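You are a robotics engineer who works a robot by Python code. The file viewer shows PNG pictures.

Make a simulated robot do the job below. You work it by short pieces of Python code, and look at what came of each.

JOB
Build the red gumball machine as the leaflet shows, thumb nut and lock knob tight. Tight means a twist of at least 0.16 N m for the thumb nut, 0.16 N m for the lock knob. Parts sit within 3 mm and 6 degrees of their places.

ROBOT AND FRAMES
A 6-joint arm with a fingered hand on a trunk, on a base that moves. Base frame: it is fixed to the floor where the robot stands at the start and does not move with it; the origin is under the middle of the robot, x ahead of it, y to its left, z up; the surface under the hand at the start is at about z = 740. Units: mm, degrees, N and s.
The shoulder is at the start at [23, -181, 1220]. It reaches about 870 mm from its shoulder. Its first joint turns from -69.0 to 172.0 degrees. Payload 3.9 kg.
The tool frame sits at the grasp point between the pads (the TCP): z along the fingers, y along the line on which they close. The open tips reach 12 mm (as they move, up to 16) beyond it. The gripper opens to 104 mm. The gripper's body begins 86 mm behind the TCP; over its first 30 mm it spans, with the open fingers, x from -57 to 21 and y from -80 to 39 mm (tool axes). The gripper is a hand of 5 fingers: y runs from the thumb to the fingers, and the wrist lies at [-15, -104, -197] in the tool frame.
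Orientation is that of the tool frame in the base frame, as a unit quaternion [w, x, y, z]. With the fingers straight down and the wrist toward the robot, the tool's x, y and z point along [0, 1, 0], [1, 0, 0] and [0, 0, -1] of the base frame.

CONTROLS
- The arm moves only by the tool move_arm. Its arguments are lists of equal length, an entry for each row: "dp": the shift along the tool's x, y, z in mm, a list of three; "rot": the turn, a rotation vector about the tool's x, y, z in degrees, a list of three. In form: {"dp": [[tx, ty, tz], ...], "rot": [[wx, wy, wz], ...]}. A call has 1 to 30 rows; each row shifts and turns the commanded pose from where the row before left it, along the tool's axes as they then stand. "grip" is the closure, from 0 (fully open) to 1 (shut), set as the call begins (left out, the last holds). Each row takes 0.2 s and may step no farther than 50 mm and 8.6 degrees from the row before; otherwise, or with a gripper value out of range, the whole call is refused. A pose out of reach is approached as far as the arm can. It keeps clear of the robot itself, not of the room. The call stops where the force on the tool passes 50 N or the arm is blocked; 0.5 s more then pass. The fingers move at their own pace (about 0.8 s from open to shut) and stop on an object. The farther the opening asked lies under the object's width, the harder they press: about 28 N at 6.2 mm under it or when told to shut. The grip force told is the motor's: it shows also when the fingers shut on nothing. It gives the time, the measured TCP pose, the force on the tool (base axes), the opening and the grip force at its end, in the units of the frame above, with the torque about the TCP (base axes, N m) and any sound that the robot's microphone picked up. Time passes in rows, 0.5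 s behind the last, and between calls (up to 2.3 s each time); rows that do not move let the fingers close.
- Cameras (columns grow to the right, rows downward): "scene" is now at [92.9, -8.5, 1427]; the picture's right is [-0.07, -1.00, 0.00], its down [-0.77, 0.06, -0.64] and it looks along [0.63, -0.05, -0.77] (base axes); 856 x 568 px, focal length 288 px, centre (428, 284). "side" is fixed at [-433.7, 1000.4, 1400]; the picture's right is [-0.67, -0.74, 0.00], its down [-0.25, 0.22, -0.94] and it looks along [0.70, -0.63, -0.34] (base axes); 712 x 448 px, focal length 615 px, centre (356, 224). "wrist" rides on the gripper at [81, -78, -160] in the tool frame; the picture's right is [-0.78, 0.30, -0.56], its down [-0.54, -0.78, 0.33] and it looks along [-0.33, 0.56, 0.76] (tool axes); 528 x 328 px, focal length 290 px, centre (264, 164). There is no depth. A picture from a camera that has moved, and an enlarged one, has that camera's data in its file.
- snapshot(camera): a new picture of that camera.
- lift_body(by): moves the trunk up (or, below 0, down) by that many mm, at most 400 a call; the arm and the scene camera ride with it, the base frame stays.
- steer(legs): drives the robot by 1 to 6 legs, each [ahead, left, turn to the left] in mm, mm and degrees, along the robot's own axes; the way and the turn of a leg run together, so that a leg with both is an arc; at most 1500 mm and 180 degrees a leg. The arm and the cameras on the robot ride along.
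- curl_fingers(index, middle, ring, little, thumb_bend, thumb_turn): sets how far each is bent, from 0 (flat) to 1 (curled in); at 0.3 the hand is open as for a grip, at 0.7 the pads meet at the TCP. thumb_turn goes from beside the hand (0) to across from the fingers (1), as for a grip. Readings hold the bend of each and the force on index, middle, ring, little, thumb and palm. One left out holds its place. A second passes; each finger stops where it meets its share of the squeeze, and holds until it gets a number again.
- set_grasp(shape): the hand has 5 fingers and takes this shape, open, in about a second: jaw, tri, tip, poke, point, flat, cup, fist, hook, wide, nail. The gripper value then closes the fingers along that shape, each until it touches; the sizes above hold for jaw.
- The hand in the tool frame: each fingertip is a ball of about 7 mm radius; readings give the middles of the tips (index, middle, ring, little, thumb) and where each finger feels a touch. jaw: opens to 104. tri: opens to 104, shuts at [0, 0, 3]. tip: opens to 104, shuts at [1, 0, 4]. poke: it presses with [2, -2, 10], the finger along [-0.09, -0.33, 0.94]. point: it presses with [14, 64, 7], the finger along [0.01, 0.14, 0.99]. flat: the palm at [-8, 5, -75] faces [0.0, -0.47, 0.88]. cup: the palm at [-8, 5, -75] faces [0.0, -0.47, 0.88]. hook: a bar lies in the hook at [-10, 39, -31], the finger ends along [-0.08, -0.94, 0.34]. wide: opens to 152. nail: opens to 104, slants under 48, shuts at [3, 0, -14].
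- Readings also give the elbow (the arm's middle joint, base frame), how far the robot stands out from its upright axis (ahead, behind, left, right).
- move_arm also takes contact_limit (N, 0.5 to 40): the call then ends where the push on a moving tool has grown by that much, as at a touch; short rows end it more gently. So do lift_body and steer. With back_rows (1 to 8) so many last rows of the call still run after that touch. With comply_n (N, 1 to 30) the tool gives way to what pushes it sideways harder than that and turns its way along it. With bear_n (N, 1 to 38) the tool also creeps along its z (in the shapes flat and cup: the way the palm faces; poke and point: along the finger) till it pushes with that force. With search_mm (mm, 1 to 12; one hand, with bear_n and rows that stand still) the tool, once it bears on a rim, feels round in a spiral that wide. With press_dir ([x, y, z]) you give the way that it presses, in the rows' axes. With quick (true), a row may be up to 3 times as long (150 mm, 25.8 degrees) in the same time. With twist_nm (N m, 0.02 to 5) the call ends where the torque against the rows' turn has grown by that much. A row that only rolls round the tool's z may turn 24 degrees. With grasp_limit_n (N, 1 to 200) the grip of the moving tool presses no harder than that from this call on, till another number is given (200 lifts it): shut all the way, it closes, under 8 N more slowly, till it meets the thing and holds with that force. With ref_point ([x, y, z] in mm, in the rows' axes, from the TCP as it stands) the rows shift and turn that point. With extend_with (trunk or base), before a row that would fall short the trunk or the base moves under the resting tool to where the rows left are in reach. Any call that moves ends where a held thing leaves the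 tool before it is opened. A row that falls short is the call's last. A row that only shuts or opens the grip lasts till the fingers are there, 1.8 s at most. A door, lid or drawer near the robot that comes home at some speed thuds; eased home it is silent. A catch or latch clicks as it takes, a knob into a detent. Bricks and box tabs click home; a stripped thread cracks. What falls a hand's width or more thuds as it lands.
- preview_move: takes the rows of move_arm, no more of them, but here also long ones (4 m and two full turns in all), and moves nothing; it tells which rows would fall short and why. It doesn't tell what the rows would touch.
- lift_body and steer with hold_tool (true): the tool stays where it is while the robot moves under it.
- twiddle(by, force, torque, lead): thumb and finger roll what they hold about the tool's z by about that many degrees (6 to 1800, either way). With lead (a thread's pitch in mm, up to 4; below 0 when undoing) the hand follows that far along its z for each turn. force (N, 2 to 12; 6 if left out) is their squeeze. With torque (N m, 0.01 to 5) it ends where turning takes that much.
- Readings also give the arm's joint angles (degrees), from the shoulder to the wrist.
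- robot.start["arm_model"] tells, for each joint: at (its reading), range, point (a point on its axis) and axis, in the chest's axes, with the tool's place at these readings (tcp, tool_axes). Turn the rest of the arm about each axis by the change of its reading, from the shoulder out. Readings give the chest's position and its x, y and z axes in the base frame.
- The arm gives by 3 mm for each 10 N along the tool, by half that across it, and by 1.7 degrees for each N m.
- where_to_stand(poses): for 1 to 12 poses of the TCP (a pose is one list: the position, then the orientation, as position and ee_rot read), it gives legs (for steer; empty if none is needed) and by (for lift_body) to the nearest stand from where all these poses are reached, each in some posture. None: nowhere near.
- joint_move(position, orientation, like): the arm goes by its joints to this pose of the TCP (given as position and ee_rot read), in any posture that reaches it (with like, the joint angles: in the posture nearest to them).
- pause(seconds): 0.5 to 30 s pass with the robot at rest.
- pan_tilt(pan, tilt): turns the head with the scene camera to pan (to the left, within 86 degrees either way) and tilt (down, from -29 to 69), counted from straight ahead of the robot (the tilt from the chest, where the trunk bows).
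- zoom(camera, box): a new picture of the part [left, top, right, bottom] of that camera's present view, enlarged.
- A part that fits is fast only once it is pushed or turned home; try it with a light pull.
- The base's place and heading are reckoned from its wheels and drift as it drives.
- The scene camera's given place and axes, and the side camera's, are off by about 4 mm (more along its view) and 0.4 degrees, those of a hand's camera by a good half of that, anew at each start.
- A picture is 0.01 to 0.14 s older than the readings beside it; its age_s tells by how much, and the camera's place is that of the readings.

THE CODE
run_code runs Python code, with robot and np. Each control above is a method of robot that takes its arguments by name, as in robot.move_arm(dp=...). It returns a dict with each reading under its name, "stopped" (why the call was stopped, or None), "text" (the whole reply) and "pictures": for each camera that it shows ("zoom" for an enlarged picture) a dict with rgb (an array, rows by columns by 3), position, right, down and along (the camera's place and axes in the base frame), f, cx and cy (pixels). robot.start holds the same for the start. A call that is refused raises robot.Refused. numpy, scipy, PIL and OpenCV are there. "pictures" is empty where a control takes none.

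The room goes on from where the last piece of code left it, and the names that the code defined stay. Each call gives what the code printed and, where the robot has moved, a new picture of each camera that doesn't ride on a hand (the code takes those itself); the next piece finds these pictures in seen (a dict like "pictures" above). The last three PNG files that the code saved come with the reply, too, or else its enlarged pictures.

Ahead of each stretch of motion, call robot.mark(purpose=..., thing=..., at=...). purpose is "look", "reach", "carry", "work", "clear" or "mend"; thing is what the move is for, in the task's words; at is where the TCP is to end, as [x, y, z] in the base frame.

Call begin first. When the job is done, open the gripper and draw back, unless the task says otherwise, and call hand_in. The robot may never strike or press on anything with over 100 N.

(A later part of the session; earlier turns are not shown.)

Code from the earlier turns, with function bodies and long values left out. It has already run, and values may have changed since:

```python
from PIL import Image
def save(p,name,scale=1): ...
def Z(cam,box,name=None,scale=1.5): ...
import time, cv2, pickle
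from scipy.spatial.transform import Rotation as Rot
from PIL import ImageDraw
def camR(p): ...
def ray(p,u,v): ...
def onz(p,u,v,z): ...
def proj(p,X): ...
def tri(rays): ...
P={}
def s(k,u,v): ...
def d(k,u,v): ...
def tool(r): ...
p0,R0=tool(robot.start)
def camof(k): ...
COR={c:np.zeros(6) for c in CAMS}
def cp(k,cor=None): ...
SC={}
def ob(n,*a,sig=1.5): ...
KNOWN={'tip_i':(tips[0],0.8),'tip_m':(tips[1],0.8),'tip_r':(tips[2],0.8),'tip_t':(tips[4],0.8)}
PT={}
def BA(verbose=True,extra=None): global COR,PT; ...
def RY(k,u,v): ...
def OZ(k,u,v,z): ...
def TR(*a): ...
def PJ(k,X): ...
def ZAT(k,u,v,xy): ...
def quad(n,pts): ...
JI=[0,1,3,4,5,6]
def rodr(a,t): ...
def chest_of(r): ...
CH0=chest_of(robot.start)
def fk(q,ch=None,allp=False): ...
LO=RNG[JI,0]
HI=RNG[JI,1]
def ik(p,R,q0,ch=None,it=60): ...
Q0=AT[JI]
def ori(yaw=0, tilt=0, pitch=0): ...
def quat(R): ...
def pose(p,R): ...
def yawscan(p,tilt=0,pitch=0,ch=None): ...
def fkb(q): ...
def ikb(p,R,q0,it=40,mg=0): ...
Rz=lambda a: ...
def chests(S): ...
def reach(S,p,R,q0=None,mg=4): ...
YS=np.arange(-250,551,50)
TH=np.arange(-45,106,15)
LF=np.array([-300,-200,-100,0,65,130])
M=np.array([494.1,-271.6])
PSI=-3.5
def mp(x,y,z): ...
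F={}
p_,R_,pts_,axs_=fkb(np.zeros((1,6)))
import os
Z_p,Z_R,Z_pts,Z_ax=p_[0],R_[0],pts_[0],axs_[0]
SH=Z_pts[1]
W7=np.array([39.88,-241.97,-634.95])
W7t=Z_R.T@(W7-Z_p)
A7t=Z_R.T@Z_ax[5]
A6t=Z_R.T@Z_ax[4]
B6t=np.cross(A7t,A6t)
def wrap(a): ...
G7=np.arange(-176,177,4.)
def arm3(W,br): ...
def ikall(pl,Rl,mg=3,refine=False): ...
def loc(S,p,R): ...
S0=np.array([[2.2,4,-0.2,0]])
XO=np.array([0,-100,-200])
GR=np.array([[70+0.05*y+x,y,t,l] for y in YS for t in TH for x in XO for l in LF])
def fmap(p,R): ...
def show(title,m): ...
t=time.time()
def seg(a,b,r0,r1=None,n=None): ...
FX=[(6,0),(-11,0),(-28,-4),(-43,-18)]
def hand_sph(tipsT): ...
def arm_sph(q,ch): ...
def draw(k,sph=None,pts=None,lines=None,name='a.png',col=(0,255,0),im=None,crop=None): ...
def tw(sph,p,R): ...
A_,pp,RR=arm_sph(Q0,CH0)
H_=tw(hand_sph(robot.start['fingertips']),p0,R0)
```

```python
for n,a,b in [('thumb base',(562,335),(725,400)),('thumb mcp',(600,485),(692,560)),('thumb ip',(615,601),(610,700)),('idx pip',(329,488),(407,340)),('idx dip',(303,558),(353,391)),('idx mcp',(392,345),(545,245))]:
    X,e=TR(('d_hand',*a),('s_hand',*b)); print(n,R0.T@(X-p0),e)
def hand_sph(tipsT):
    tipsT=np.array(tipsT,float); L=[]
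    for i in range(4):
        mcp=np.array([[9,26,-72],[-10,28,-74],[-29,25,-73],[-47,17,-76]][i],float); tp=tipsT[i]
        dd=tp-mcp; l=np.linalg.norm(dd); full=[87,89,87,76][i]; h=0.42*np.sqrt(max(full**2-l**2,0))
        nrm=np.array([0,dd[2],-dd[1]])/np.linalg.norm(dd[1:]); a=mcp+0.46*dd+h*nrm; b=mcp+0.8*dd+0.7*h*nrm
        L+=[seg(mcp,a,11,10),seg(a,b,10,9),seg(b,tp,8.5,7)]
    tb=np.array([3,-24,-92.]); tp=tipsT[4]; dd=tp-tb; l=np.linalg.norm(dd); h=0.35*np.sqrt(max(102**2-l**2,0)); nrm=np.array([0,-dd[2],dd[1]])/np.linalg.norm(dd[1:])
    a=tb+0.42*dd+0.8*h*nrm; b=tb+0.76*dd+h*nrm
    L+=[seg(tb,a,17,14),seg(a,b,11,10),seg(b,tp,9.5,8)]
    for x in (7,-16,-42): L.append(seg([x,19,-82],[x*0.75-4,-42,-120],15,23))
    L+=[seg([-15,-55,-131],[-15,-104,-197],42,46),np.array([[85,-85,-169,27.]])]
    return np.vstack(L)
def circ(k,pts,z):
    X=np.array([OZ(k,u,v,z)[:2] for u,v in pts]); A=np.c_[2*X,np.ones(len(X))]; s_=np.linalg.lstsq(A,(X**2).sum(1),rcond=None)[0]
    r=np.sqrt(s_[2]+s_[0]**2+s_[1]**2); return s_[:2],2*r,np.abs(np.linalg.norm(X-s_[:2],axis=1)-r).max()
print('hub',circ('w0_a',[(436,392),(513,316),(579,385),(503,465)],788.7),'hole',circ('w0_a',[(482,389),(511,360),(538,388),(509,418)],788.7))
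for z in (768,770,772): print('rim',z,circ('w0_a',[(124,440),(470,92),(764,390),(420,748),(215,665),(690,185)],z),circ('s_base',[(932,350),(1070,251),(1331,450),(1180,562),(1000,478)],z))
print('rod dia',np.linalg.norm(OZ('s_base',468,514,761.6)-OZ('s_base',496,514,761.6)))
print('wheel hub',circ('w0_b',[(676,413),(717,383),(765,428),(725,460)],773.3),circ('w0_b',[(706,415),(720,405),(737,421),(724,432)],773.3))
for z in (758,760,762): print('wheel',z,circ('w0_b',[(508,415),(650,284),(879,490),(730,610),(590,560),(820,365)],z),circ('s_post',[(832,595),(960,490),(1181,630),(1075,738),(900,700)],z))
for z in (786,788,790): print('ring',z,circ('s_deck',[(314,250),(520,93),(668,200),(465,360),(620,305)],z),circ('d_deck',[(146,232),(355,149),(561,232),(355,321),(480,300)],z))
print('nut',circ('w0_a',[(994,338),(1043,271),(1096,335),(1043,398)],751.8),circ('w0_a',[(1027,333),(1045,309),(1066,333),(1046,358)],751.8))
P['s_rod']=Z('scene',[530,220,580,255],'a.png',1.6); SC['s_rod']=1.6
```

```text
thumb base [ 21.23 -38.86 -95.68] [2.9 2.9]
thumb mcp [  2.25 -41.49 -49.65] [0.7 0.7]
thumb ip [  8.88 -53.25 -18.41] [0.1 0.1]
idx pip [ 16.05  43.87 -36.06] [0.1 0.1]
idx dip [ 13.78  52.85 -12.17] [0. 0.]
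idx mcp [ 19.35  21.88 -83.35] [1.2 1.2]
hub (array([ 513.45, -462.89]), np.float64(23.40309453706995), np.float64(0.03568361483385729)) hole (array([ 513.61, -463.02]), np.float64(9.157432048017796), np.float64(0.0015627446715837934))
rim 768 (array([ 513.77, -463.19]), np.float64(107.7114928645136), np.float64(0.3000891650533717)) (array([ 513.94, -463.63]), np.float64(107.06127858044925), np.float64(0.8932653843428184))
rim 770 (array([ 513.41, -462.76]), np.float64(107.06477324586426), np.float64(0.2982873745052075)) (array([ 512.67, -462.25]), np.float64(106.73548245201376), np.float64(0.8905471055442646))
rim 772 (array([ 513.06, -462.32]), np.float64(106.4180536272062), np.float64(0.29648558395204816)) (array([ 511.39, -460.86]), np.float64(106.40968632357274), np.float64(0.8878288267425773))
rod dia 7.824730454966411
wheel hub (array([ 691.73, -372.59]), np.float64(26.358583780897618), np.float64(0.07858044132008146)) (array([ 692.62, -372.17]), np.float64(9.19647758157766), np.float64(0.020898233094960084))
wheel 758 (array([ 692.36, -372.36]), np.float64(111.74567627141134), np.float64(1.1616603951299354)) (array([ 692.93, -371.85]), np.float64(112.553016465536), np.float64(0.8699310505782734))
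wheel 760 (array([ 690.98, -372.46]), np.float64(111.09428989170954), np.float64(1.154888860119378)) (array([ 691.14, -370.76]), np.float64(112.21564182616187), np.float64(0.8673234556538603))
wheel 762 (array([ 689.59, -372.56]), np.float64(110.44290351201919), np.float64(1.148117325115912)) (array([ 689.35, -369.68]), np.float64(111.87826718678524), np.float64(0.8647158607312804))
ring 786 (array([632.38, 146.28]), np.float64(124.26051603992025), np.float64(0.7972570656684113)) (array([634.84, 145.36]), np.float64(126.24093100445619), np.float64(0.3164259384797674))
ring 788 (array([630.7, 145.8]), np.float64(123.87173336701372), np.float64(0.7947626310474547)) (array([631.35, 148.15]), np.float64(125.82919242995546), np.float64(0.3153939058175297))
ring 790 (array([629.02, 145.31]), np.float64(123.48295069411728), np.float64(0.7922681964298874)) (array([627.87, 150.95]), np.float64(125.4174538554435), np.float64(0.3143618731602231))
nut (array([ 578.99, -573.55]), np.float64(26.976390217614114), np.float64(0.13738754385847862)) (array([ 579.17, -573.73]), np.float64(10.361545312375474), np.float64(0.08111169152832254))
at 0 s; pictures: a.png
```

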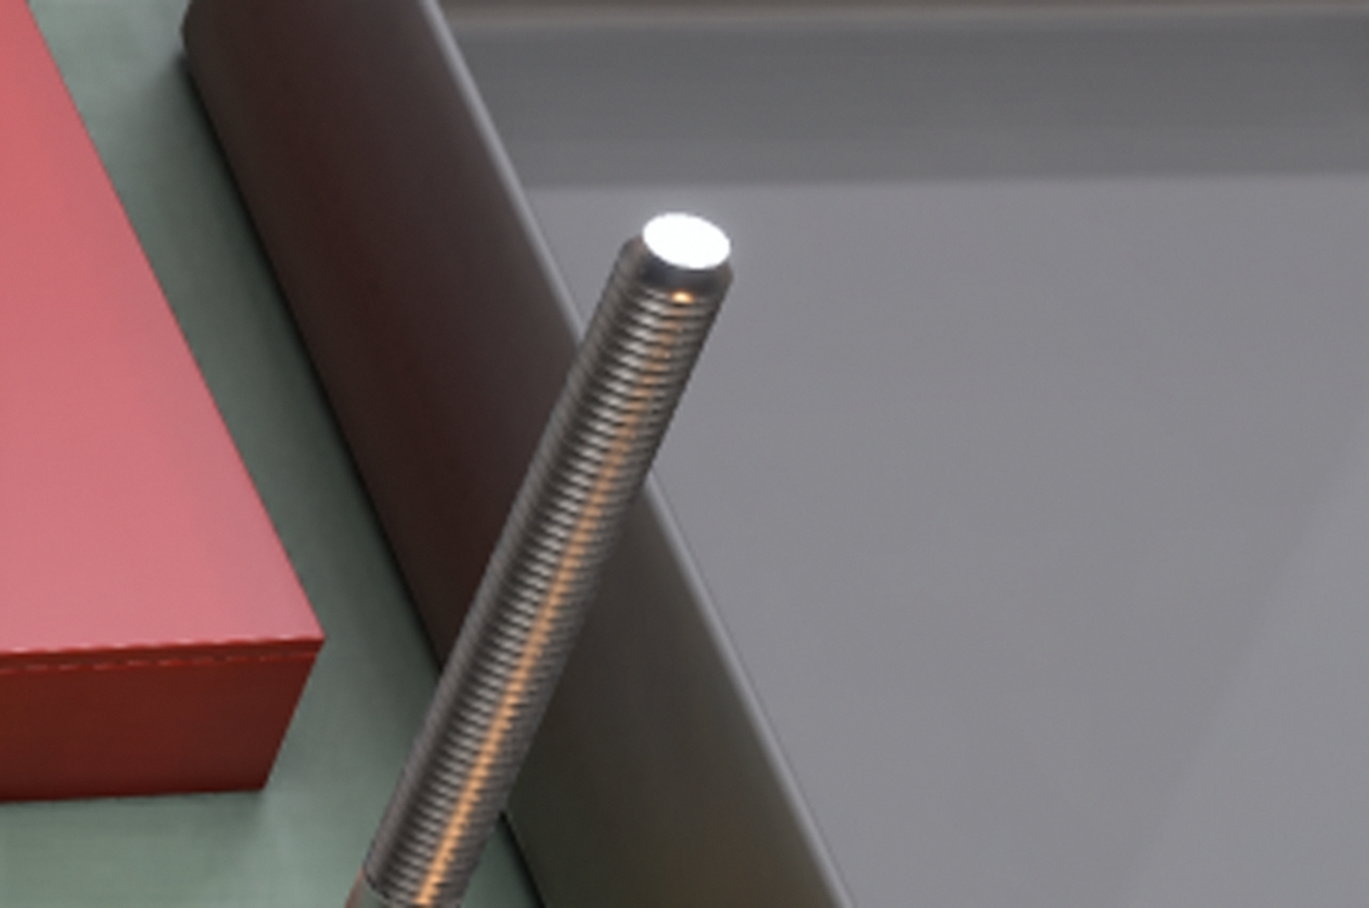

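```python
from scipy.spatial.transform import Slerp
ENV={}
def box(n,c,h,yaw=0): ENV[n]=('b',np.array(c,float),np.array(h,float),yaw)
def cyl(n,xy,r,z0,z1): ENV[n]=('c',np.array(xy[:2],float),r,z0,z1)
def tube(n,xy,r0,r1,z0,z1): ENV[n]=('t',np.array(xy[:2],float),r0,r1,z0,z1)
def walls(n,c,hw,t,z0,z1,yaw):
    for i in range(4):
        a=yaw+90*i; cc=np.array(c[:2])+(hw-t/2)*np.array([np.cos(np.radians(a)),np.sin(np.radians(a))]); box(n+str(i),[*cc,(z0+z1)/2],[t/2,hw,(z1-z0)/2],a)
def drop(*pre):
    for k in list(ENV):
        if any(k.startswith(p) for p in pre): del ENV[k]
box('table',[695,-125,720],[312,655,20],-2.9); box('base',[*M,747],[90,90,7],PSI); box('basestep',[*M,757],[75,75,5],PSI); cyl('rod',M,4,760,1083)
cyl('cuphub',[513.6,-463.05],11.7,740,788.7); tube('cuprim',[513.6,-463.05],50,53.5,740,768.5)
walls('body',[461,-633.5],80,4.5,740,858,-3.2); cyl('nut',[579.1,-573.6],13.5,740,752)
cyl('wheel',[692.5,-372.1],56,740,758); cyl('wheelhub',[692.5,-372.1],13,740,773.3)
box('lid',[880,-348.5,753],[91,91,13],-0.6); cyl('lidboss',[879.5,-348.5],20,740,781.5); box('tray',[795,-575,769],[150,105,29],-3)
POSTS=np.array([[675.75,-102.24],[666.16,-151.29],[656.59,-200.68],[646.7,-249.77]])
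for i,x in enumerate(POSTS): box('post%d'%i,[x[0]+2.4,x[1]-3.5,820],[11,11,71],-11.1)
box('prack',[661,-176,745],[25,100,5],-11.1); cyl('brush',[519,-72.2],13,740,761); cyl('brushfan',[519,-72.2],66,740,745)
box('deck',[634.3,146.7,746],[90,90,6],-.7); tube('deckring',[634.3,146.7],58,62.5,740,786)
box('chute',[470.5,147,762],[6,42,22],11); box('chutecup',[448,142.5,752],[17,24,12],11); cyl('knob',[504.3,258.8],14,740,764)
box('mech',[657,403,770],[14,42,30],-27); box('frame',[834,369,747],[91,91,8],3.3)
PANES=np.array([[452.1,376.7],[487.8,378.6],[532.1,380.8],[560.2,382.5]])
for i,x in enumerate(PANES): box('pane%d'%i,[*x,815],[1.5,70,70],3)
box('panerack',[505,379,753],[76,62,13],3)
for i in range(6): box('leaf%d'%i,[787+143*(i+.5)/6+40,28,740+267*(i+.5)/6],[55,210,23],-3)
box('table2',[750,-1500,720],[310,600,20],-2.9)
def sdf(X,o):
    if o[0]=='b':
        q=np.abs((X-o[1])@Rz(o[3]))-o[2]; return np.linalg.norm(np.maximum(q,0),axis=1)+np.minimum(q.max(1),0)
    rr=np.linalg.norm(X[:,:2]-o[1],axis=1)
    if o[0]=='c': q=np.c_[rr-o[2],np.abs(X[:,2]-(o[3]+o[4])/2)-(o[4]-o[3])/2]
    else: q=np.c_[np.abs(rr-(o[2]+o[3])/2)-(o[3]-o[2])/2,np.abs(X[:,2]-(o[4]+o[5])/2)-(o[5]-o[4])/2]
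    return np.linalg.norm(np.maximum(q,0),axis=1)+np.minimum(q.max(1),0)
def clear(sph,skip=(),lim=25):
    out={}
    for k,o in ENV.items():
        if any(k.startswith(s_) for s_ in skip): continue
        dd=(sdf(sph[:,:3],o)-sph[:,3]).min()
        if dd<lim: out[k]=round(float(dd),1)
    return out
def dense(W,blend=0):
    # W: list of (p,R[,blend]); straight pieces, corners rounded
    ps=[np.array(w[0],float) for w in W]; Rs=Rot.from_matrix(np.array([w[1] for w in W]))
    ang=np.degrees((Rs[:-1].inv()*Rs[1:]).magnitude()); L=np.array([max(np.linalg.norm(ps[i+1]-ps[i]),ang[i]*5.5,1e-3) for i in range(len(W)-1)])
    s=np.r_[0,np.cumsum(L)]; sl=Slerp(s,Rs); ps=np.array(ps)
    at=lambda t:(np.array([np.interp(t,s,ps[:,k]) for k in range(3)]).T,sl(np.clip(t,0,s[-1])))
    T=np.linspace(0,s[-1],max(3,int(s[-1]/2))); pp,RR=at(T); qq=RR.as_quat()
    for i in range(1,len(W)-1):
        b=min(W[i][2] if len(W[i])>2 else blend,L[i-1]/2,L[i]/2)
        if b<=0: continue
        m=np.abs(T-s[i])<b
        if not m.any(): continue
        u=(T[m]-s[i]+b)/(2*b); pa,Ra=at(s[i]-b+u*b); pb,Rb=at(s[i]+u*b)
        pp[m]=pa+(pb-pa)*u[:,None]; qq[m]=(Ra*Rot.from_rotvec((Ra.inv()*Rb).as_rotvec()*u[:,None])).as_quat()
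    return pp,Rot.from_quat(qq)
def path(W,v=35,blend=60,v0=10,v1=6,acc=9):
    pp,RR=dense(W,blend); ds=np.maximum(np.linalg.norm(np.diff(pp,axis=0),axis=1),np.degrees((RR[:-1].inv()*RR[1:]).magnitude())*5.9)+1e-9
    s=np.r_[0,np.cumsum(ds)]; vv=np.minimum(v,np.minimum(np.sqrt(v0**2+2*acc*s),np.sqrt(v1**2+2*acc*(s[-1]-s))))
    tt=np.r_[0,np.cumsum(ds/((vv[1:]+vv[:-1])/2))]; n=max(1,int(np.ceil(tt[-1]))); t=np.linspace(0,tt[-1],n+1)
    return np.array([np.interp(t,tt,pp[:,k]) for k in range(3)]).T,Slerp(tt,RR)(np.clip(t,0,tt[-1])).as_matrix()
def rows(pa):
    pp,RR=pa
    return [(RR[i].T@(pp[i+1]-pp[i])).round(3).tolist() for i in range(len(pp)-1)],[np.degrees(Rot.from_matrix(RR[i].T@RR[i+1]).as_rotvec()).round(3).tolist() for i in range(len(pp)-1)]
def chS(S): c,cR=chests(np.array([S],float)); return c[0],cR[0]
def ik1(p,R,q,ch):
    q,E=ikb((ch[1].T@(p-ch[0]))[None],(ch[1].T@R)[None],np.array(q,float)[None]); return q[0],E[0]
def selfcl(A,ch):
    X=(A[6:,:3]-ch[0])@ch[1]; r=A[6:,3]
    t=sdf(X,('b',np.array([-15,0,-90.]),np.array([95,110,180.]),0))-r
    q=np.abs(X-np.array([5,0,-764]))-np.array([110,105,500]); qq=np.linalg.norm(np.maximum(q[:,:2],0),axis=1)-75
    c=np.where(q[:,2]>0,np.hypot(np.maximum(qq,0),q[:,2]),qq)-r
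    return min(t.min(),c.min())
def sim(pa,q,ch,tipsT=None,held=None,skip=(),verbose=True,lim=25):
    Q=[];E=[];SP=[];HS=[];HD=[];sc=[]
    H=hand_sph(tipsT) if tipsT is not None else None
    for p,R in zip(*pa):
        q,e=ik1(p,R,q,ch); Q.append(q);E.append(e); A,_,_=arm_sph(q,ch); SP.append(A); sc.append(selfcl(A,ch))
        if H is not None: HS.append(tw(H,p,R))
        if held is not None: HD.append(tw(held,p,R))
    Q=np.array(Q); o=dict(q=Q[-1],Q=Q,err=max(E),marg=np.minimum(Q-LO,HI-Q).min(0),dq=np.abs(np.diff(Q,axis=0)).max() if len(Q)>1 else 0,q6=np.abs(Q[:,4]).min(),selfc=min(sc),arm=clear(np.vstack(SP),lim=lim))
    if HS: o['hand']=clear(np.vstack(HS),skip,lim)
    if HD: o['held']=clear(np.vstack(HD),skip,lim)
    if verbose: print('rows %d err %.1f dq %.0f |q6| %.0f self %.0f'%(len(Q)-1,o['err'],o['dq'],o['q6'],o['selfc']),'marg',o['marg'].round(),'end',o['q'].round(),{k:o[k] for k in('arm','hand','held') if k in o})
    return o
def jtips(w):
    a=np.array([[6,59,3],[-11,59,4],[-28,60,0],[-43,57,-19],[0,-60,2]],float); b=np.array([[6,7,4],[-11,7,4],[-27,8,0],[-42,10,-12],[0,-8,3]],float); t=w/104
    x=b+(a-b)*t; x[:,2]+=4*4*t*(1-t); return x
CUP=np.array([513.6,-463.05])
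for lift in (0,130):
  for yaw in (-45,-20,0,20,45):
    R=ori(yaw,30); ch=chS([2.2,4,-.2,lift]); print(lift,yaw,end=' ')
    pa=path([(p0,R0),([*CUP,860],R),([*CUP,780],R,0),([*CUP,1140],R),([*M,1140],R,0),([*M,802],R)])
    sim(pa,ik1(p0,R0,Q0,ch)[0],ch)
```

```text
0 -45 rows 38 err 139.0 dq 12 |q6| 40 self 110 marg [  0.   1.   8. 100.  35.   0.] end [-66. 146. 108. -10. -49. 172.] {'arm': {}}
0 -20 rows 35 err 0.0 dq 11 |q6| 48 self 46 marg [ 68.  45.  15.  84.   8. 110.] end [  2.  22. 108.  28. -60.  36.] {'arm': {}}
0 0 rows 35 err 0.0 dq 7 |q6| 64 self 77 marg [ 74.  52.  23.  78.  19. 127.] end [  8.  29. 101.  52. -64.  14.] {'arm': {}}
0 20 rows 35 err 29.7 dq 27 |q6| 76 self 88 marg [ 84.  53.  15.  77.   5. 116.] end [ 18.  30.  89.  67. -76. -10.] {'arm': {}}
0 45 rows 38 err 101.2 dq 25 |q6| 80 self 95 marg [ 78.  48.  22.  75.   0. 102.] end [ 33.  25.  69.  69. -96. -36.] {'arm': {}}
130 -45 rows 38 err 0.0 dq 13 |q6| 27 self -28 marg [ 66.  28.  15. 122.  12.  90.] end [  1.   5.  84.  -8. -38.  62.] {'arm': {}}
130 -20 rows 35 err 0.0 dq 16 |q6| 42 self 16 marg [ 68.  38.  16.  88.  28. 114.] end [  4.  15.  85.  31. -42.  21.] {'arm': {}}
130 0 rows 35 err 48.8 dq 26 |q6| 52 self 43 marg [ 74.  44.  20.  78.  35. 127.] end [ 11.  21.  77.  55. -52.  -8.] {'arm': {}}
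130 20 rows 35 err 102.0 dq 52 |q6| 64 self 61 marg [ 84.  45.   0.  77.  19. 102.] end [ 23.  22.  61.  66. -67. -33.] {'arm': {}}
130 45 rows 38 err 175.0 dq 32 |q6| 64 self 91 marg [87. 42. 16. 80.  0. 93.] end [ 49.  19.  18.  60. -80. -68.] {'arm': {}}
at 0 s; pictures: none, as the robot has not moved
```

```python
ST=robot.start; LOG=[]
def upd(r,pr=True):
    global ST
    ST=r; LOG.append({k:v for k,v in r.items() if k!='pictures'})
    if pr: st()
    return r
def eul(R):
    y=R[:,1]; yaw=np.degrees(np.arctan2(y[1],y[0])); pitch=np.degrees(np.arcsin(y[2])); Rr=ori(yaw,0,pitch).T@R
    return np.array([yaw,np.degrees(np.arctan2(Rr[0,2],Rr[0,0])),pitch])
def st():
    r=ST; p,R=tool(r)
    extra={k:v for k,v in r.items() if k not in robot.start and k!='pictures'}
    print('t %.1f'%r['time_s'],'p',p,'ytp',eul(R).round(1),'F',r['force'],'M',r['moment'],'w',r['width'],'ff',r['finger forces'],'STOP:'+str(r['stopped']) if r['stopped'] else '',extra or '')
def cur(): return tool(ST)
def qcur(): return np.array(ST['joint angles'],float)[JI]
def chcur(): return chest_of(ST)
def plan(W,tipsT=None,held=None,skip=(),pv=True,start=None,**kw):
    pa=path([start or cur()]+list(W),**kw)
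    o=sim(pa,qcur(),chcur(),ST['fingertips'] if tipsT is None else tipsT,held,skip)
    if pv:
        dp,rot=rows(pa)
        if len(dp)>30:
            i=np.linspace(0,len(dp),31).round().astype(int); dp,rot=rows((pa[0][i],pa[1][i]))
        print('preview:',robot.preview_move(dp=dp,rot=rot)['text'])
    return pa
def go(pa,still=0,pr=True,**kw):
    dp,rot=rows(pa); dp+=[[0,0,0]]*still; rot+=[[0,0,0]]*still
    n=int(np.ceil(len(dp)/30)); idx=np.linspace(0,len(dp),n+1).round().astype(int)
    for a,b in zip(idx[:-1],idx[1:]):
        r=upd(robot.move_arm(dp=dp[a:b],rot=rot[a:b],**kw),pr)
        if r['stopped']: break
    return r
def hold(n=3,**kw): return upd(robot.move_arm(dp=[[0,0,0]]*n,rot=[[0,0,0]]*n,**kw))
def G(w): return float(np.clip(1-w/104,0,1))
def mark(purpose,thing,at): robot.mark(purpose=purpose,thing=thing,at=[float(x) for x in at])
mark('reach','coin cup',[*CUP,783])
r=upd(robot.set_grasp(shape='tip')); print(r['text'])
```

```text
t 0.9 p [ 533.4 -467.2  940.3] ytp [ 0.   0.1 -0.1] F [0.2, 0.1, 0.0] M [-0.01, 0.0, 0.0] w 103.2 ff [0.0, 0.0, 0.1, 0.0, 0.1, 0.1]  
time_s: 0.9
position: [533.4, -467.2, 940.3]
ee_rot: [-0.001, 0.707, 0.707, 0.0]
force: [0.2, 0.1, 0.0]
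moment: [-0.01, 0.0, 0.0]
width: 103.2
finger_force: 0.1
shape: tip
bend: [0.31, 0.9, 0.92, 0.92, 0.3, 0.97]
finger forces: [0.0, 0.0, 0.1, 0.0, 0.1, 0.1]
fingertips: [[-0.5, 58.2, 3.3], [-8.9, -2.8, -43.3], [-24.9, -8.0, -49.7], [-36.2, -9.2, -54.6], [0.1, -59.1, 2.2]]
joint angles: [26.4, 44.9, 0.0, 94.5, 44.2, -79.9, 3.2]
elbow: [146.0, -412.0, 1018.6]
trunk travel left (down, up): [-325.0, 132.0]
robot x, y, heading: [2.2, 4.0, -0.2]
stands out: [599.0, 284.0, 284.0, 530.0]
chest position: [-16.8, -2.5, 1224.0]
chest axes: [[0.9989, 0.0001, -0.0479], [0.0, 1.0, 0.0018], [0.0479, -0.0018, 0.9988]]
head pan, tilt: [-4.2, 47.7]
at 1 s; pictures: scene, side
```

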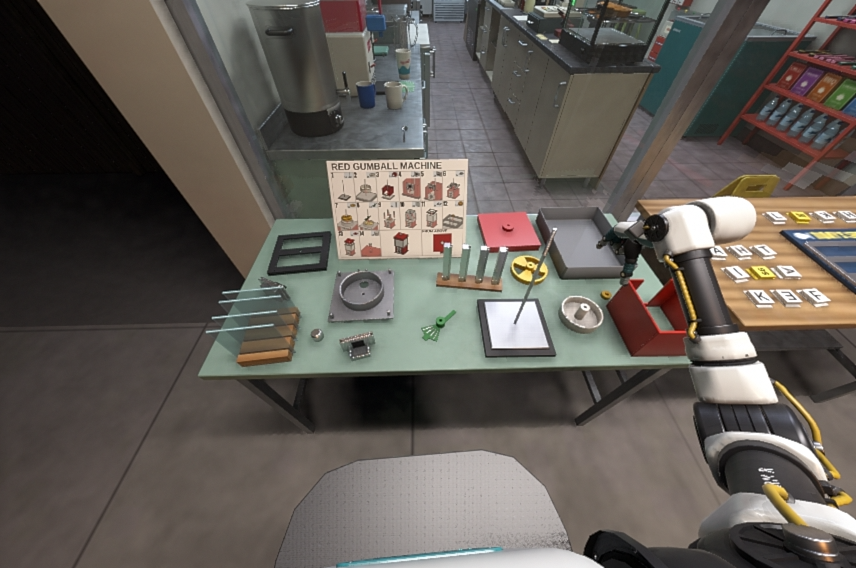

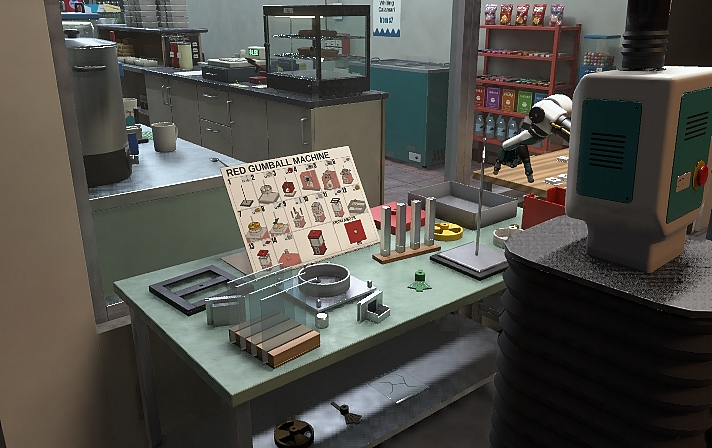

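```python
CURL=np.array(ST['fingertips'])[1:4]
def ttips(w):
    j=jtips(w); j[1:4]=CURL; j[0,0]=0; return j
for tilt in (22,26,30):
  for yaw in (-90,-60,-45,-30,-15,0,20,45,70,90):
    R=ori(yaw,tilt); p=np.r_[CUP,781]-R@np.array([0.5,0,5]); H=tw(hand_sph(ttips(44)),p,R)
    pr=np.r_[M,803]-R@np.array([0.5,0,5]); Hr=tw(hand_sph(ttips(24)),pr,R)
    print(tilt,yaw,clear(H,lim=20,skip=('cuphub',)),'| at rod',clear(Hr,lim=20,skip=('cup',)), len(ikall(*loc(S0,p,R))[0]))
```

```text
22 -90 {'cuprim': 14.8} | at rod {'rod': 8.0} 1
22 -60 {'cuprim': 14.8} | at rod {'rod': 8.0} 2
22 -45 {'cuprim': 14.8, 'body1': 11.8} | at rod {'rod': 8.0} 2
22 -30 {'cuprim': 14.8, 'body1': 5.3} | at rod {'rod': 8.0} 2
22 -15 {'cuprim': 14.8, 'body0': 19.2, 'body1': 2.6} | at rod {'rod': 8.0} 2
22 0 {'cuprim': 14.8, 'body0': 9.2, 'body1': -1.2} | at rod {'rod': 8.0} 2
22 20 {'cuprim': 14.8, 'body0': 4.7, 'body1': -1.8} | at rod {'rod': 8.0} 1
22 45 {'cuprim': 14.8, 'body0': 3.8, 'body1': 2.1} | at rod {'rod': 8.0} 0
22 70 {'cuprim': 14.8, 'body0': 7.3, 'body1': 7.3} | at rod {'rod': 8.0} 0
22 90 {'cuprim': 14.8} | at rod {'rod': 8.0} 0
26 -90 {'cuprim': 14.8} | at rod {'rod': 8.0} 1
26 -60 {'cuprim': 14.8} | at rod {'rod': 8.0} 2
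26 -45 {'cuprim': 14.8, 'body1': 8.5} | at rod {'rod': 8.0} 2
26 -30 {'cuprim': 14.8, 'body1': 1.4} | at rod {'rod': 8.0} 1
26 -15 {'cuprim': 14.8, 'body0': 17.9, 'body1': -3.5} | at rod {'rod': 8.0} 2
26 0 {'cuprim': 14.8, 'body0': 5.2, 'body1': -9.2} | at rod {'rod': 8.0} 2
26 20 {'cuprim': 14.8, 'body0': -1.7, 'body1': -9.7} | at rod {'rod': 8.0} 0
26 45 {'cuprim': 14.8, 'body0': -3.1, 'body1': -3.4} | at rod {'rod': 8.0} 0
26 70 {'cuprim': 14.8, 'body0': 4.4, 'body1': 4.4} | at rod {'rod': 8.0} 0
26 90 {'cuprim': 14.8} | at rod {'rod': 8.0} 0
30 -90 {'cuprim': 14.8} | at rod {'rod': 8.0} 1
30 -60 {'cuprim': 14.8, 'body1': 18.2} | at rod {'rod': 8.0} 2
30 -45 {'cuprim': 14.8, 'body1': 5.6} | at rod {'rod': 8.0} 2
30 -30 {'cuprim': 14.8, 'body1': -2.1} | at rod {'rod': 8.0} 1
30 -15 {'cuprim': 14.8, 'body0': 17.1, 'body1': -10.0} | at rod {'rod': 8.0} 2
30 0 {'cuprim': 14.8, 'body0': 1.7, 'body1': -17.3} | at rod {'rod': 8.0} 2
30 20 {'cuprim': 14.8, 'body0': -6.7, 'body1': -17.5} | at rod {'rod': 8.0} 0
30 45 {'cuprim': 14.8, 'body0': -8.9, 'body1': -9.0} | at rod {'rod': 8.0} 0
30 70 {'cuprim': 14.8, 'body0': 2.8, 'body1': 2.8} | at rod {'rod': 8.0} 0
30 90 {'cuprim': 14.8} | at rod {'rod': 8.0} 0
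at 1 s; pictures: none, as the robot has not moved
```

```python
Rc=ori(-55,24); Rp=ori(-5,24); PC=np.array([0.5,0,5])
def at(X,R,off): return np.array(X,float)-R@np.array(off,float)
pa=plan([(at([*CUP,850],Rc,PC),Rc),(at([*CUP,781],Rc,PC),Rc,0),(at([*CUP,900],Rc,PC),Rc),(at([*CUP+[0,20],1140],Rp,PC),Rp),(at([*M,1140],Rp,PC),Rp,0),(at([*M,803],Rp,PC),Rp)],tipsT=ttips(44),skip=('cuphub',))
```

```text
rows 40 err 0.0 dq 9 |q6| 56 self 62 marg [ 73.  48.  20.  90.   7. 100.] end [  7.  25. 106.  39. -67.  19.] {'arm': {}, 'hand': {'rod': 13.7, 'cuprim': 18.7, 'body1': 17.3}}
preview: every row is in reach
fingertips at the last pose, as now bent (base frame): [[551.0, -277.0, 804.0], [488.0, -299.0, 842.0], [481.0, -315.0, 842.0], [479.0, -328.0, 843.0], [434.0, -267.0, 805.0]]
at 1 s; pictures: scene, side
```

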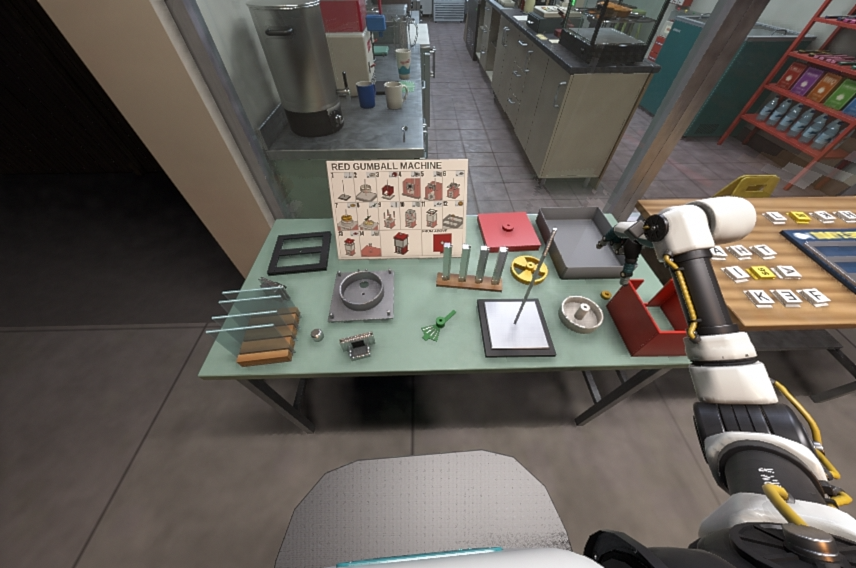

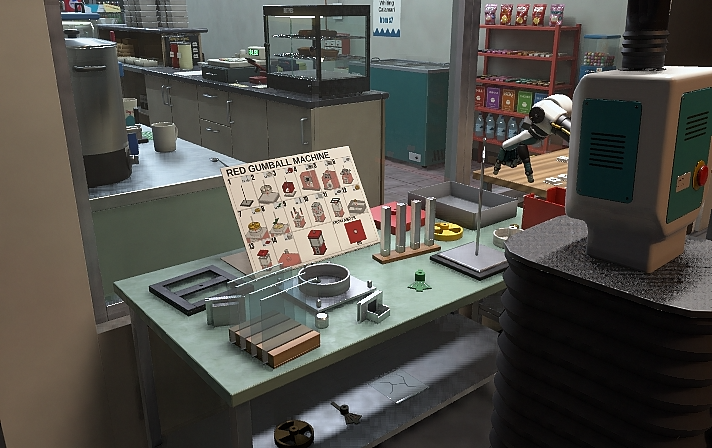

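```python
def WZ(k,X,half=60,name=None,sc=2.5,cam='wrist'):
    # enlarged picture round a base-frame point
    s0=robot.snapshot(camera=cam)['pictures'][cam]; P[k]=s0; u,v=proj(cp(k),X)[0]; h,w=s0['rgb'].shape[:2]
    hw=half; hh=half*h/w; u=np.clip(u,hw,w-hw); v=np.clip(v,hh,h-hh)
    P[k]=Z(cam,[u-hw,v-hh,u+hw,v+hh]); SC[k]=sc; PST[k]=ST if 'pictures' not in ST else {a:b for a,b in ST.items() if a!='pictures'}
    if name: save(P[k],name,sc)
    return P[k]
PST={}
def SZ(k,X,half=71,name=None): return WZ(k,X,half,name,1.6,'scene')
def DZ(k,X,half=59,name=None): return WZ(k,X,half,name,1.8,'side')
def tipsW():
    p,R=cur(); return np.array(ST['fingertips'])@R.T+p
mark('reach','coin cup',at([*CUP,781],Rc,PC))
pa=plan([(at([*CUP,880],Rc,PC),Rc),(at([*CUP,812],Rc,PC),Rc)],tipsT=ttips(70),pv=False)
go(pa,grip=G(42)); print(ST['fingertips'],tipsW()[[0,4]], at([*CUP,812],Rc,PC))
WZ('w1',[*CUP,795],100); draw('w1',sph=np.c_[tipsW()[[0,4]],[7,7]],pts=[[*CUP,788.7]],name='a.png')
SZ('s1',[*CUP,800]); draw('s1',sph=np.c_[tipsW()[[0,4]],[7,7]],pts=[[*CUP,788.7]],name='b.png')
```

```text
rows 14 err 0.0 dq 7 |q6| 60 self 100 marg [ 73.  58.  41. 120.  35. 100.] end [  7.  35.  94.  13. -60.  70.] {'arm': {}, 'hand': {'body1': 21.1}}
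t 4.2 p [ 510.1 -465.1  815.4] ytp [-54.9  23.9   0.1] F [0.4, 0.1, 0.2] M [0.02, 0.01, 0.02] w 40.0 ff [0.0, 0.0, 0.0, 0.0, 0.0, 0.0]  {"joints allow a turn about the tool's z of": [130.0, -130.0]}
[[0.0, 27.9, 3.9], [-9.4, -4.3, -47.0], [-24.7, -7.3, -55.3], [-35.7, -7.5, -61.1], [-0.5, -28.8, 3.1]] [[ 527.43 -487.03  811.87]
 [ 494.21 -441.07  812.33]] [ 511.56 -464.48  816.36]
at 4 s; pictures: scene, side, a.png, b.png
```

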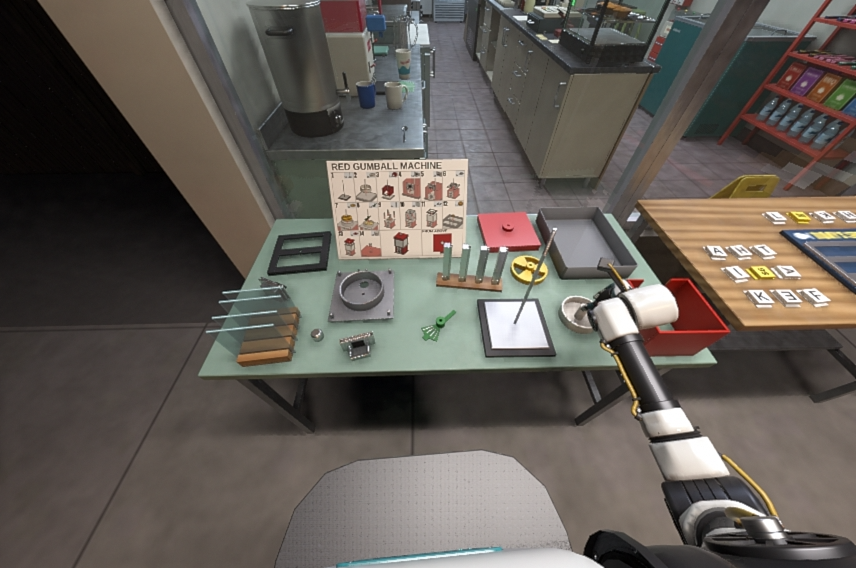

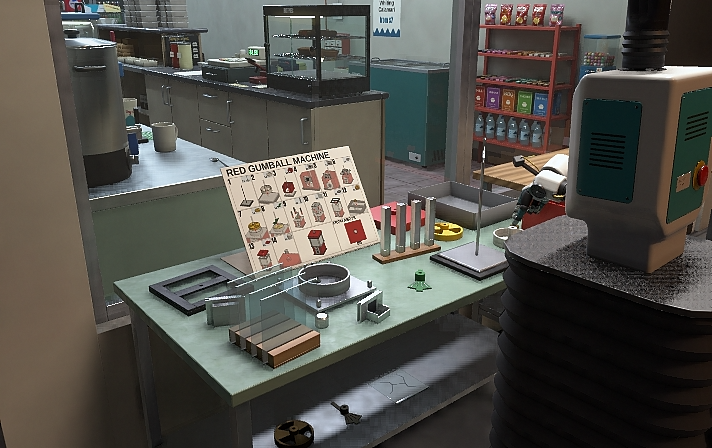

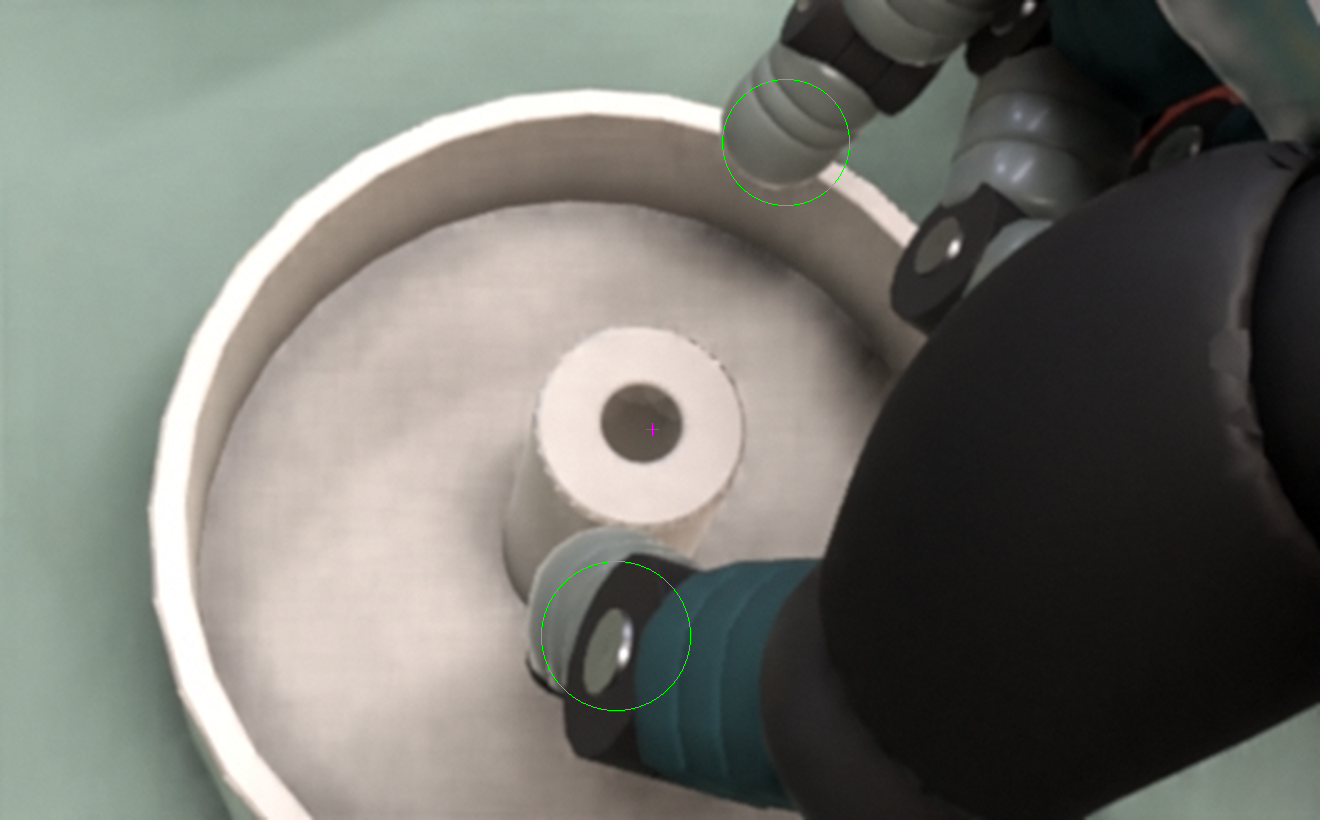

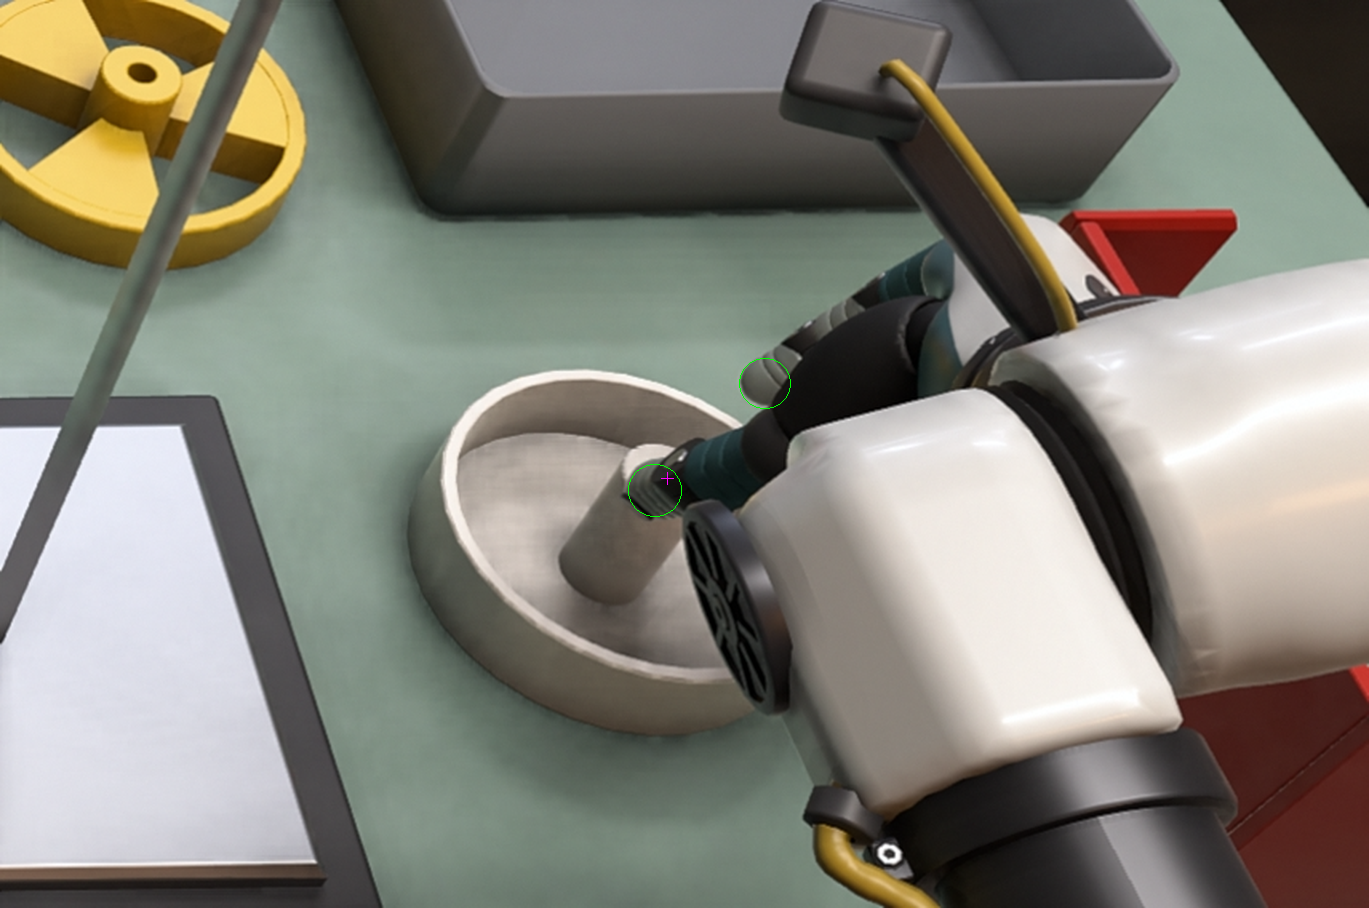

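```python
def camT(k,r=None):
    p,R=tool(r or PST[k]); return R.T@(np.array(P[k]['position'])-p),np.degrees(Rot.from_matrix(R.T@camR(P[k])).as_rotvec())
print(camT('w0_a',robot.start),camT('w1'))
ob('cuphub',('w1',641,423),sig=3)
KNOWN['tip_i1']=(tipsW()[0],0.5); ob('tip_i1',('w1',779,130),('s1',765,384),sig=4)
KNOWN['tip_t1']=(tipsW()[4],0.5); ob('tip_t1',('w1',602,608),sig=12)
BA(False); print(COR,PT['cuphub'],PT['rodtop'])
for i in range(3):
    r=robot.snapshot(camera='wrist'); print({k:v for k,v in r.items() if k!='pictures'},r['pictures']['wrist']['position'])
```

```text
(array([  80.13,  -78.03, -160.68]), array([-38.72,  38.47, 143.66])) (array([  80.9 ,  -77.16, -161.23]), array([-38.52,  38.56, 143.71]))
{'scene': array([ 0.39, -0.46,  2.75,  0.45, -0.2 ,  0.2 ]), 'side': array([-2.01,  0.98, -0.29,  0.07, -0.04,  0.16]), 'wrist': array([ 2.22,  1.97,  0.57,  0.04, -0.07, -0.2 ])} [ 514.16 -463.52  788.47] [ 494.62 -272.   1082.75]
{'stopped': None, 'text': 'taken', 'taken': ''} [ 472.6 -396.9  995.5]
{'stopped': None, 'text': 'taken', 'taken': ''} [ 472.6 -396.9  995.5]
{'stopped': None, 'text': 'taken', 'taken': ''} [ 472.6 -396.9  995.5]
at 4 s; pictures: none, as the robot has not moved
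```

```python
CUP=PT['cuphub'][:2].copy(); PC=np.array([-0.2,-0.4,3.7])
_hs=hand_sph
def hand_sph(t): return np.vstack([_hs(t),seg([30,-62,-140],[80,-85,-170],12)])
pa=plan([(at([*CUP,780],Rc,PC),Rc)],pv=False,skip=('cuphub',))
go(pa)
hold(1,grip=1.0,grasp_limit_n=18); print(ST['fingertips'],tipsW()[[0,4]],ST['finger_force']); print(ST['text'][-600:])
WZ('w2',[*CUP,788],100); draw('w2',sph=np.c_[tipsW()[[0,4]],[7,7]],pts=[[*CUP,788.5]],name='a.png')
```

```text
rows 3 err 0.0 dq 2 |q6| 55 self 88 marg [ 72.  55.  50. 151.  55. 102.] end [  7.  32.  89.  10. -55.  69.] {'arm': {}, 'hand': {'cuprim': 16.1, 'body1': 17.1}}
t 5.2 p [ 514.6 -463.2  785.1] ytp [-54.9  24.1  -0. ] F [-0.1, 0.2, -0.2] M [0.02, 0.03, -0.01] w 40.0 ff [0.1, 0.0, 0.1, 0.0, 0.0, 0.1]  {"joints allow a turn about the tool's z of": [110.0, -110.0]}
t 7.4 p [ 514.3 -462.8  784.4] ytp [-54.9  24.    0.1] F [0.1, 0.4, 0.7] M [0.02, 0.01, 0.0] w 14.5 ff [18.0, 0.0, 0.0, 0.1, 17.9, 0.1]  {'mean force': [0.0, -0.02, 0.24], 'touch': [[-0.6, 9.5, 4.7], None, None, None, [0.3, -12.2, 2.8]], "joints allow a turn about the tool's z of": [110.0, -110.0]}
[[0.1, 14.1, 3.7], [-9.0, -2.6, -55.5], [-24.7, -7.3, -63.4], [-36.2, -6.7, -68.3], [-0.6, -17.5, 2.1]] [[ 523.71 -473.43  781.09]
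 [ 504.5  -448.3   782.21]] 17.9
.9, 0.1]
fingertips: [[0.1, 14.1, 3.7], [-9.0, -2.6, -55.5], [-24.7, -7.3, -63.4], [-36.2, -6.7, -68.3], [-0.6, -17.5, 2.1]]
touch: [[-0.6, 9.5, 4.7], -, -, -, [0.3, -12.2, 2.8]]
joint angles: [7.3, 31.5, 0.0, 88.8, 9.9, -55.2, 68.6]
elbow: [73.0, -353.0, 938.6]
joints allow a turn about the tool's z of: [110.0, -110.0]
trunk travel left (down, up): [-325.0, 132.0]
robot x, y, heading: [2.2, 4.0, -0.2]
stands out: [537.0, 284.0, 284.0, 535.0]
chest position: [-17.0, -2.3, 1224.0]
chest axes: [[0.9989, 0.0001, -0.0477], [0.0, 1.0, 0.0016], [0.0477, -0.0016, 0.9989]]
head pan, tilt: [-4.2, 47.7]
at 7 s; pictures: scene, side, a.png
```

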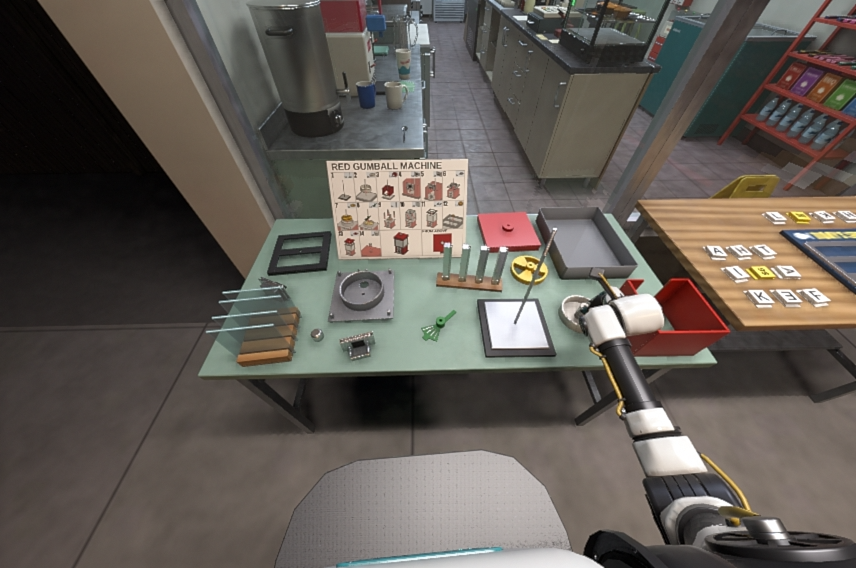

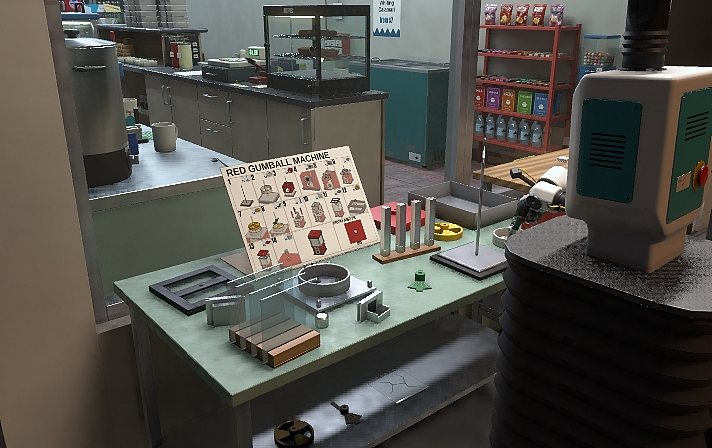

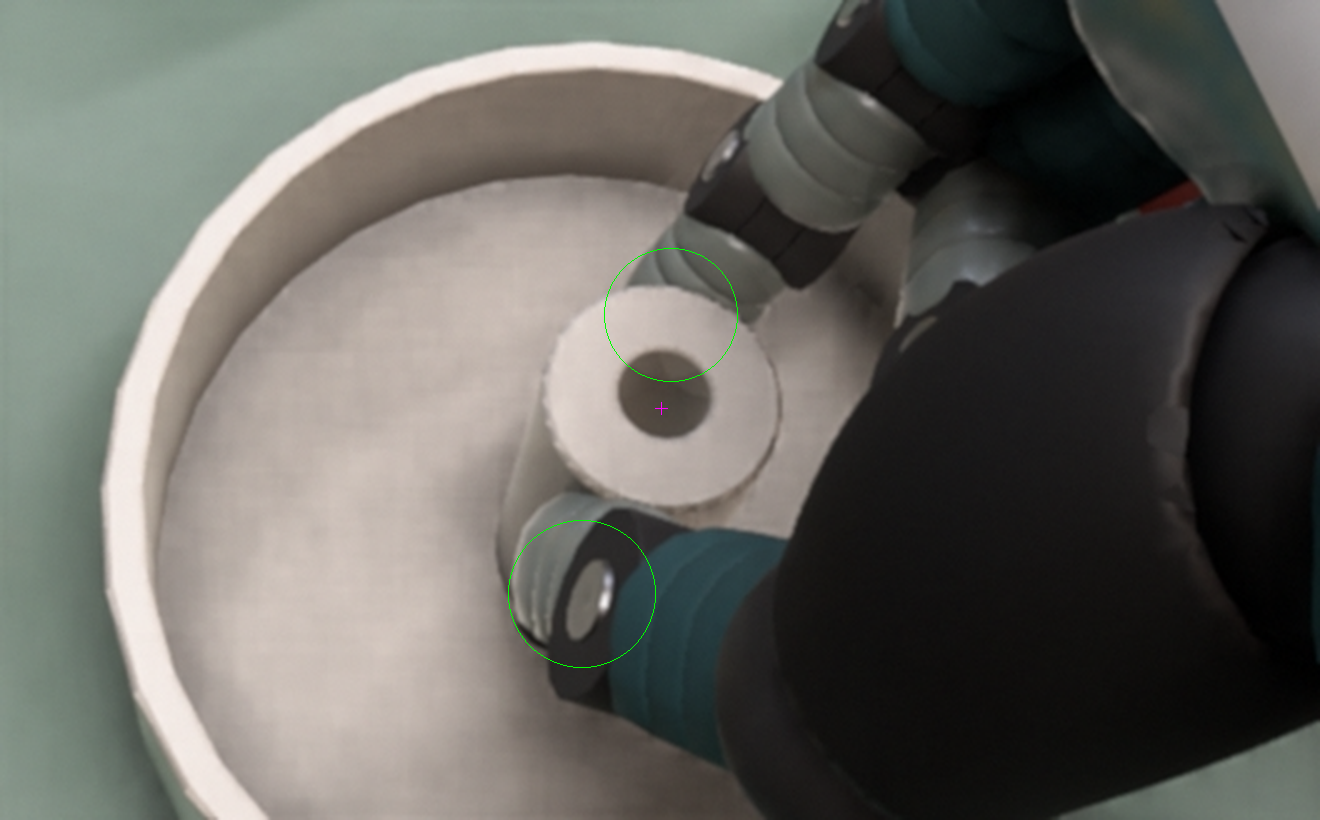

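```python
def ringsph(r,z,rad,n=24,c=(0,0)):
    a=np.linspace(0,2*np.pi,n,endpoint=False); return np.c_[c[0]+r*np.cos(a),c[1]+r*np.sin(a),np.full(n,z),np.full(n,rad)]
def toT(sph,p=None,R=None):
    if p is None: p,R=cur()
    return np.c_[(sph[:,:3]-p)@R,sph[:,3]]
pg,Rg=cur(); print(camT('w2'))
hub=OZ('w2',665,393,788.5); print(hub); HUBT=Rg.T@(hub-pg); print(HUBT)
HELD=toT(np.vstack([ringsph(50,744,4,c=hub),ringsph(50,765,4,c=hub)])); drop('cup')
M=PT['rodtop'][:2].copy()
tgt=at([M[0]+3,M[1]-75,1083+48.5+10],Rp,HUBT)
mark('carry','coin cup',at([*M,810.5],Rp,HUBT))
pa=plan([(pg+[0,0,110],Rg),(at([M[0]+10,M[1]-130,1141.5],Rp,HUBT),Rp),(tgt,Rp)],held=HELD,pv=False,blend=70,v0=5)
go(pa,still=2); print(ST['fingertips'],ST['touch'])
WZ('w3',[M[0],M[1]-45,1110],150,'a.png'); SZ('s3',[M[0],M[1]-45,1100],71,'b.png')
```

```text
(array([  79.39,  -76.67, -160.4 ]), array([-38.72,  38.62, 143.53]))
[ 515.24 -464.79  788.5 ]
[ 1.33  2.18 -3.89]
rows 16 err 0.0 dq 9 |q6| 55 self 87 marg [ 73.  55.  30.  89.  21. 101.] end [ 40.  56. 114.  72. -94.  41.] {'arm': {}, 'hand': {'body1': 19.1}, 'held': {'table': 0.0, 'rod': 21.8}}
t 11.1 p [ 495.2 -346.8 1137.8] ytp [-5.2 24.1 -0. ] F [-0.1, 0.7, 0.0] M [0.01, 0.0, -0.02] w 14.6 ff [17.6, 0.0, 0.0, 0.1, 17.5, 0.1]  {'mean force': [-0.47, 0.51, 0.26], 'touch': [[0.5, 10.1, 4.0], None, None, None, [0.3, -11.6, 3.1]], "joints allow a turn about the tool's z of": [20.0, -80.0]}
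[[1.1, 14.3, 3.8], [-9.3, -2.5, -59.1], [-24.8, -4.5, -65.3], [-36.3, -5.9, -70.2], [-0.6, -17.5, 2.1]] [[0.5, 10.1, 4.0], None, None, None, [0.3, -11.6, 3.1]]
at 11 s; pictures: scene, side, a.png, b.png
```

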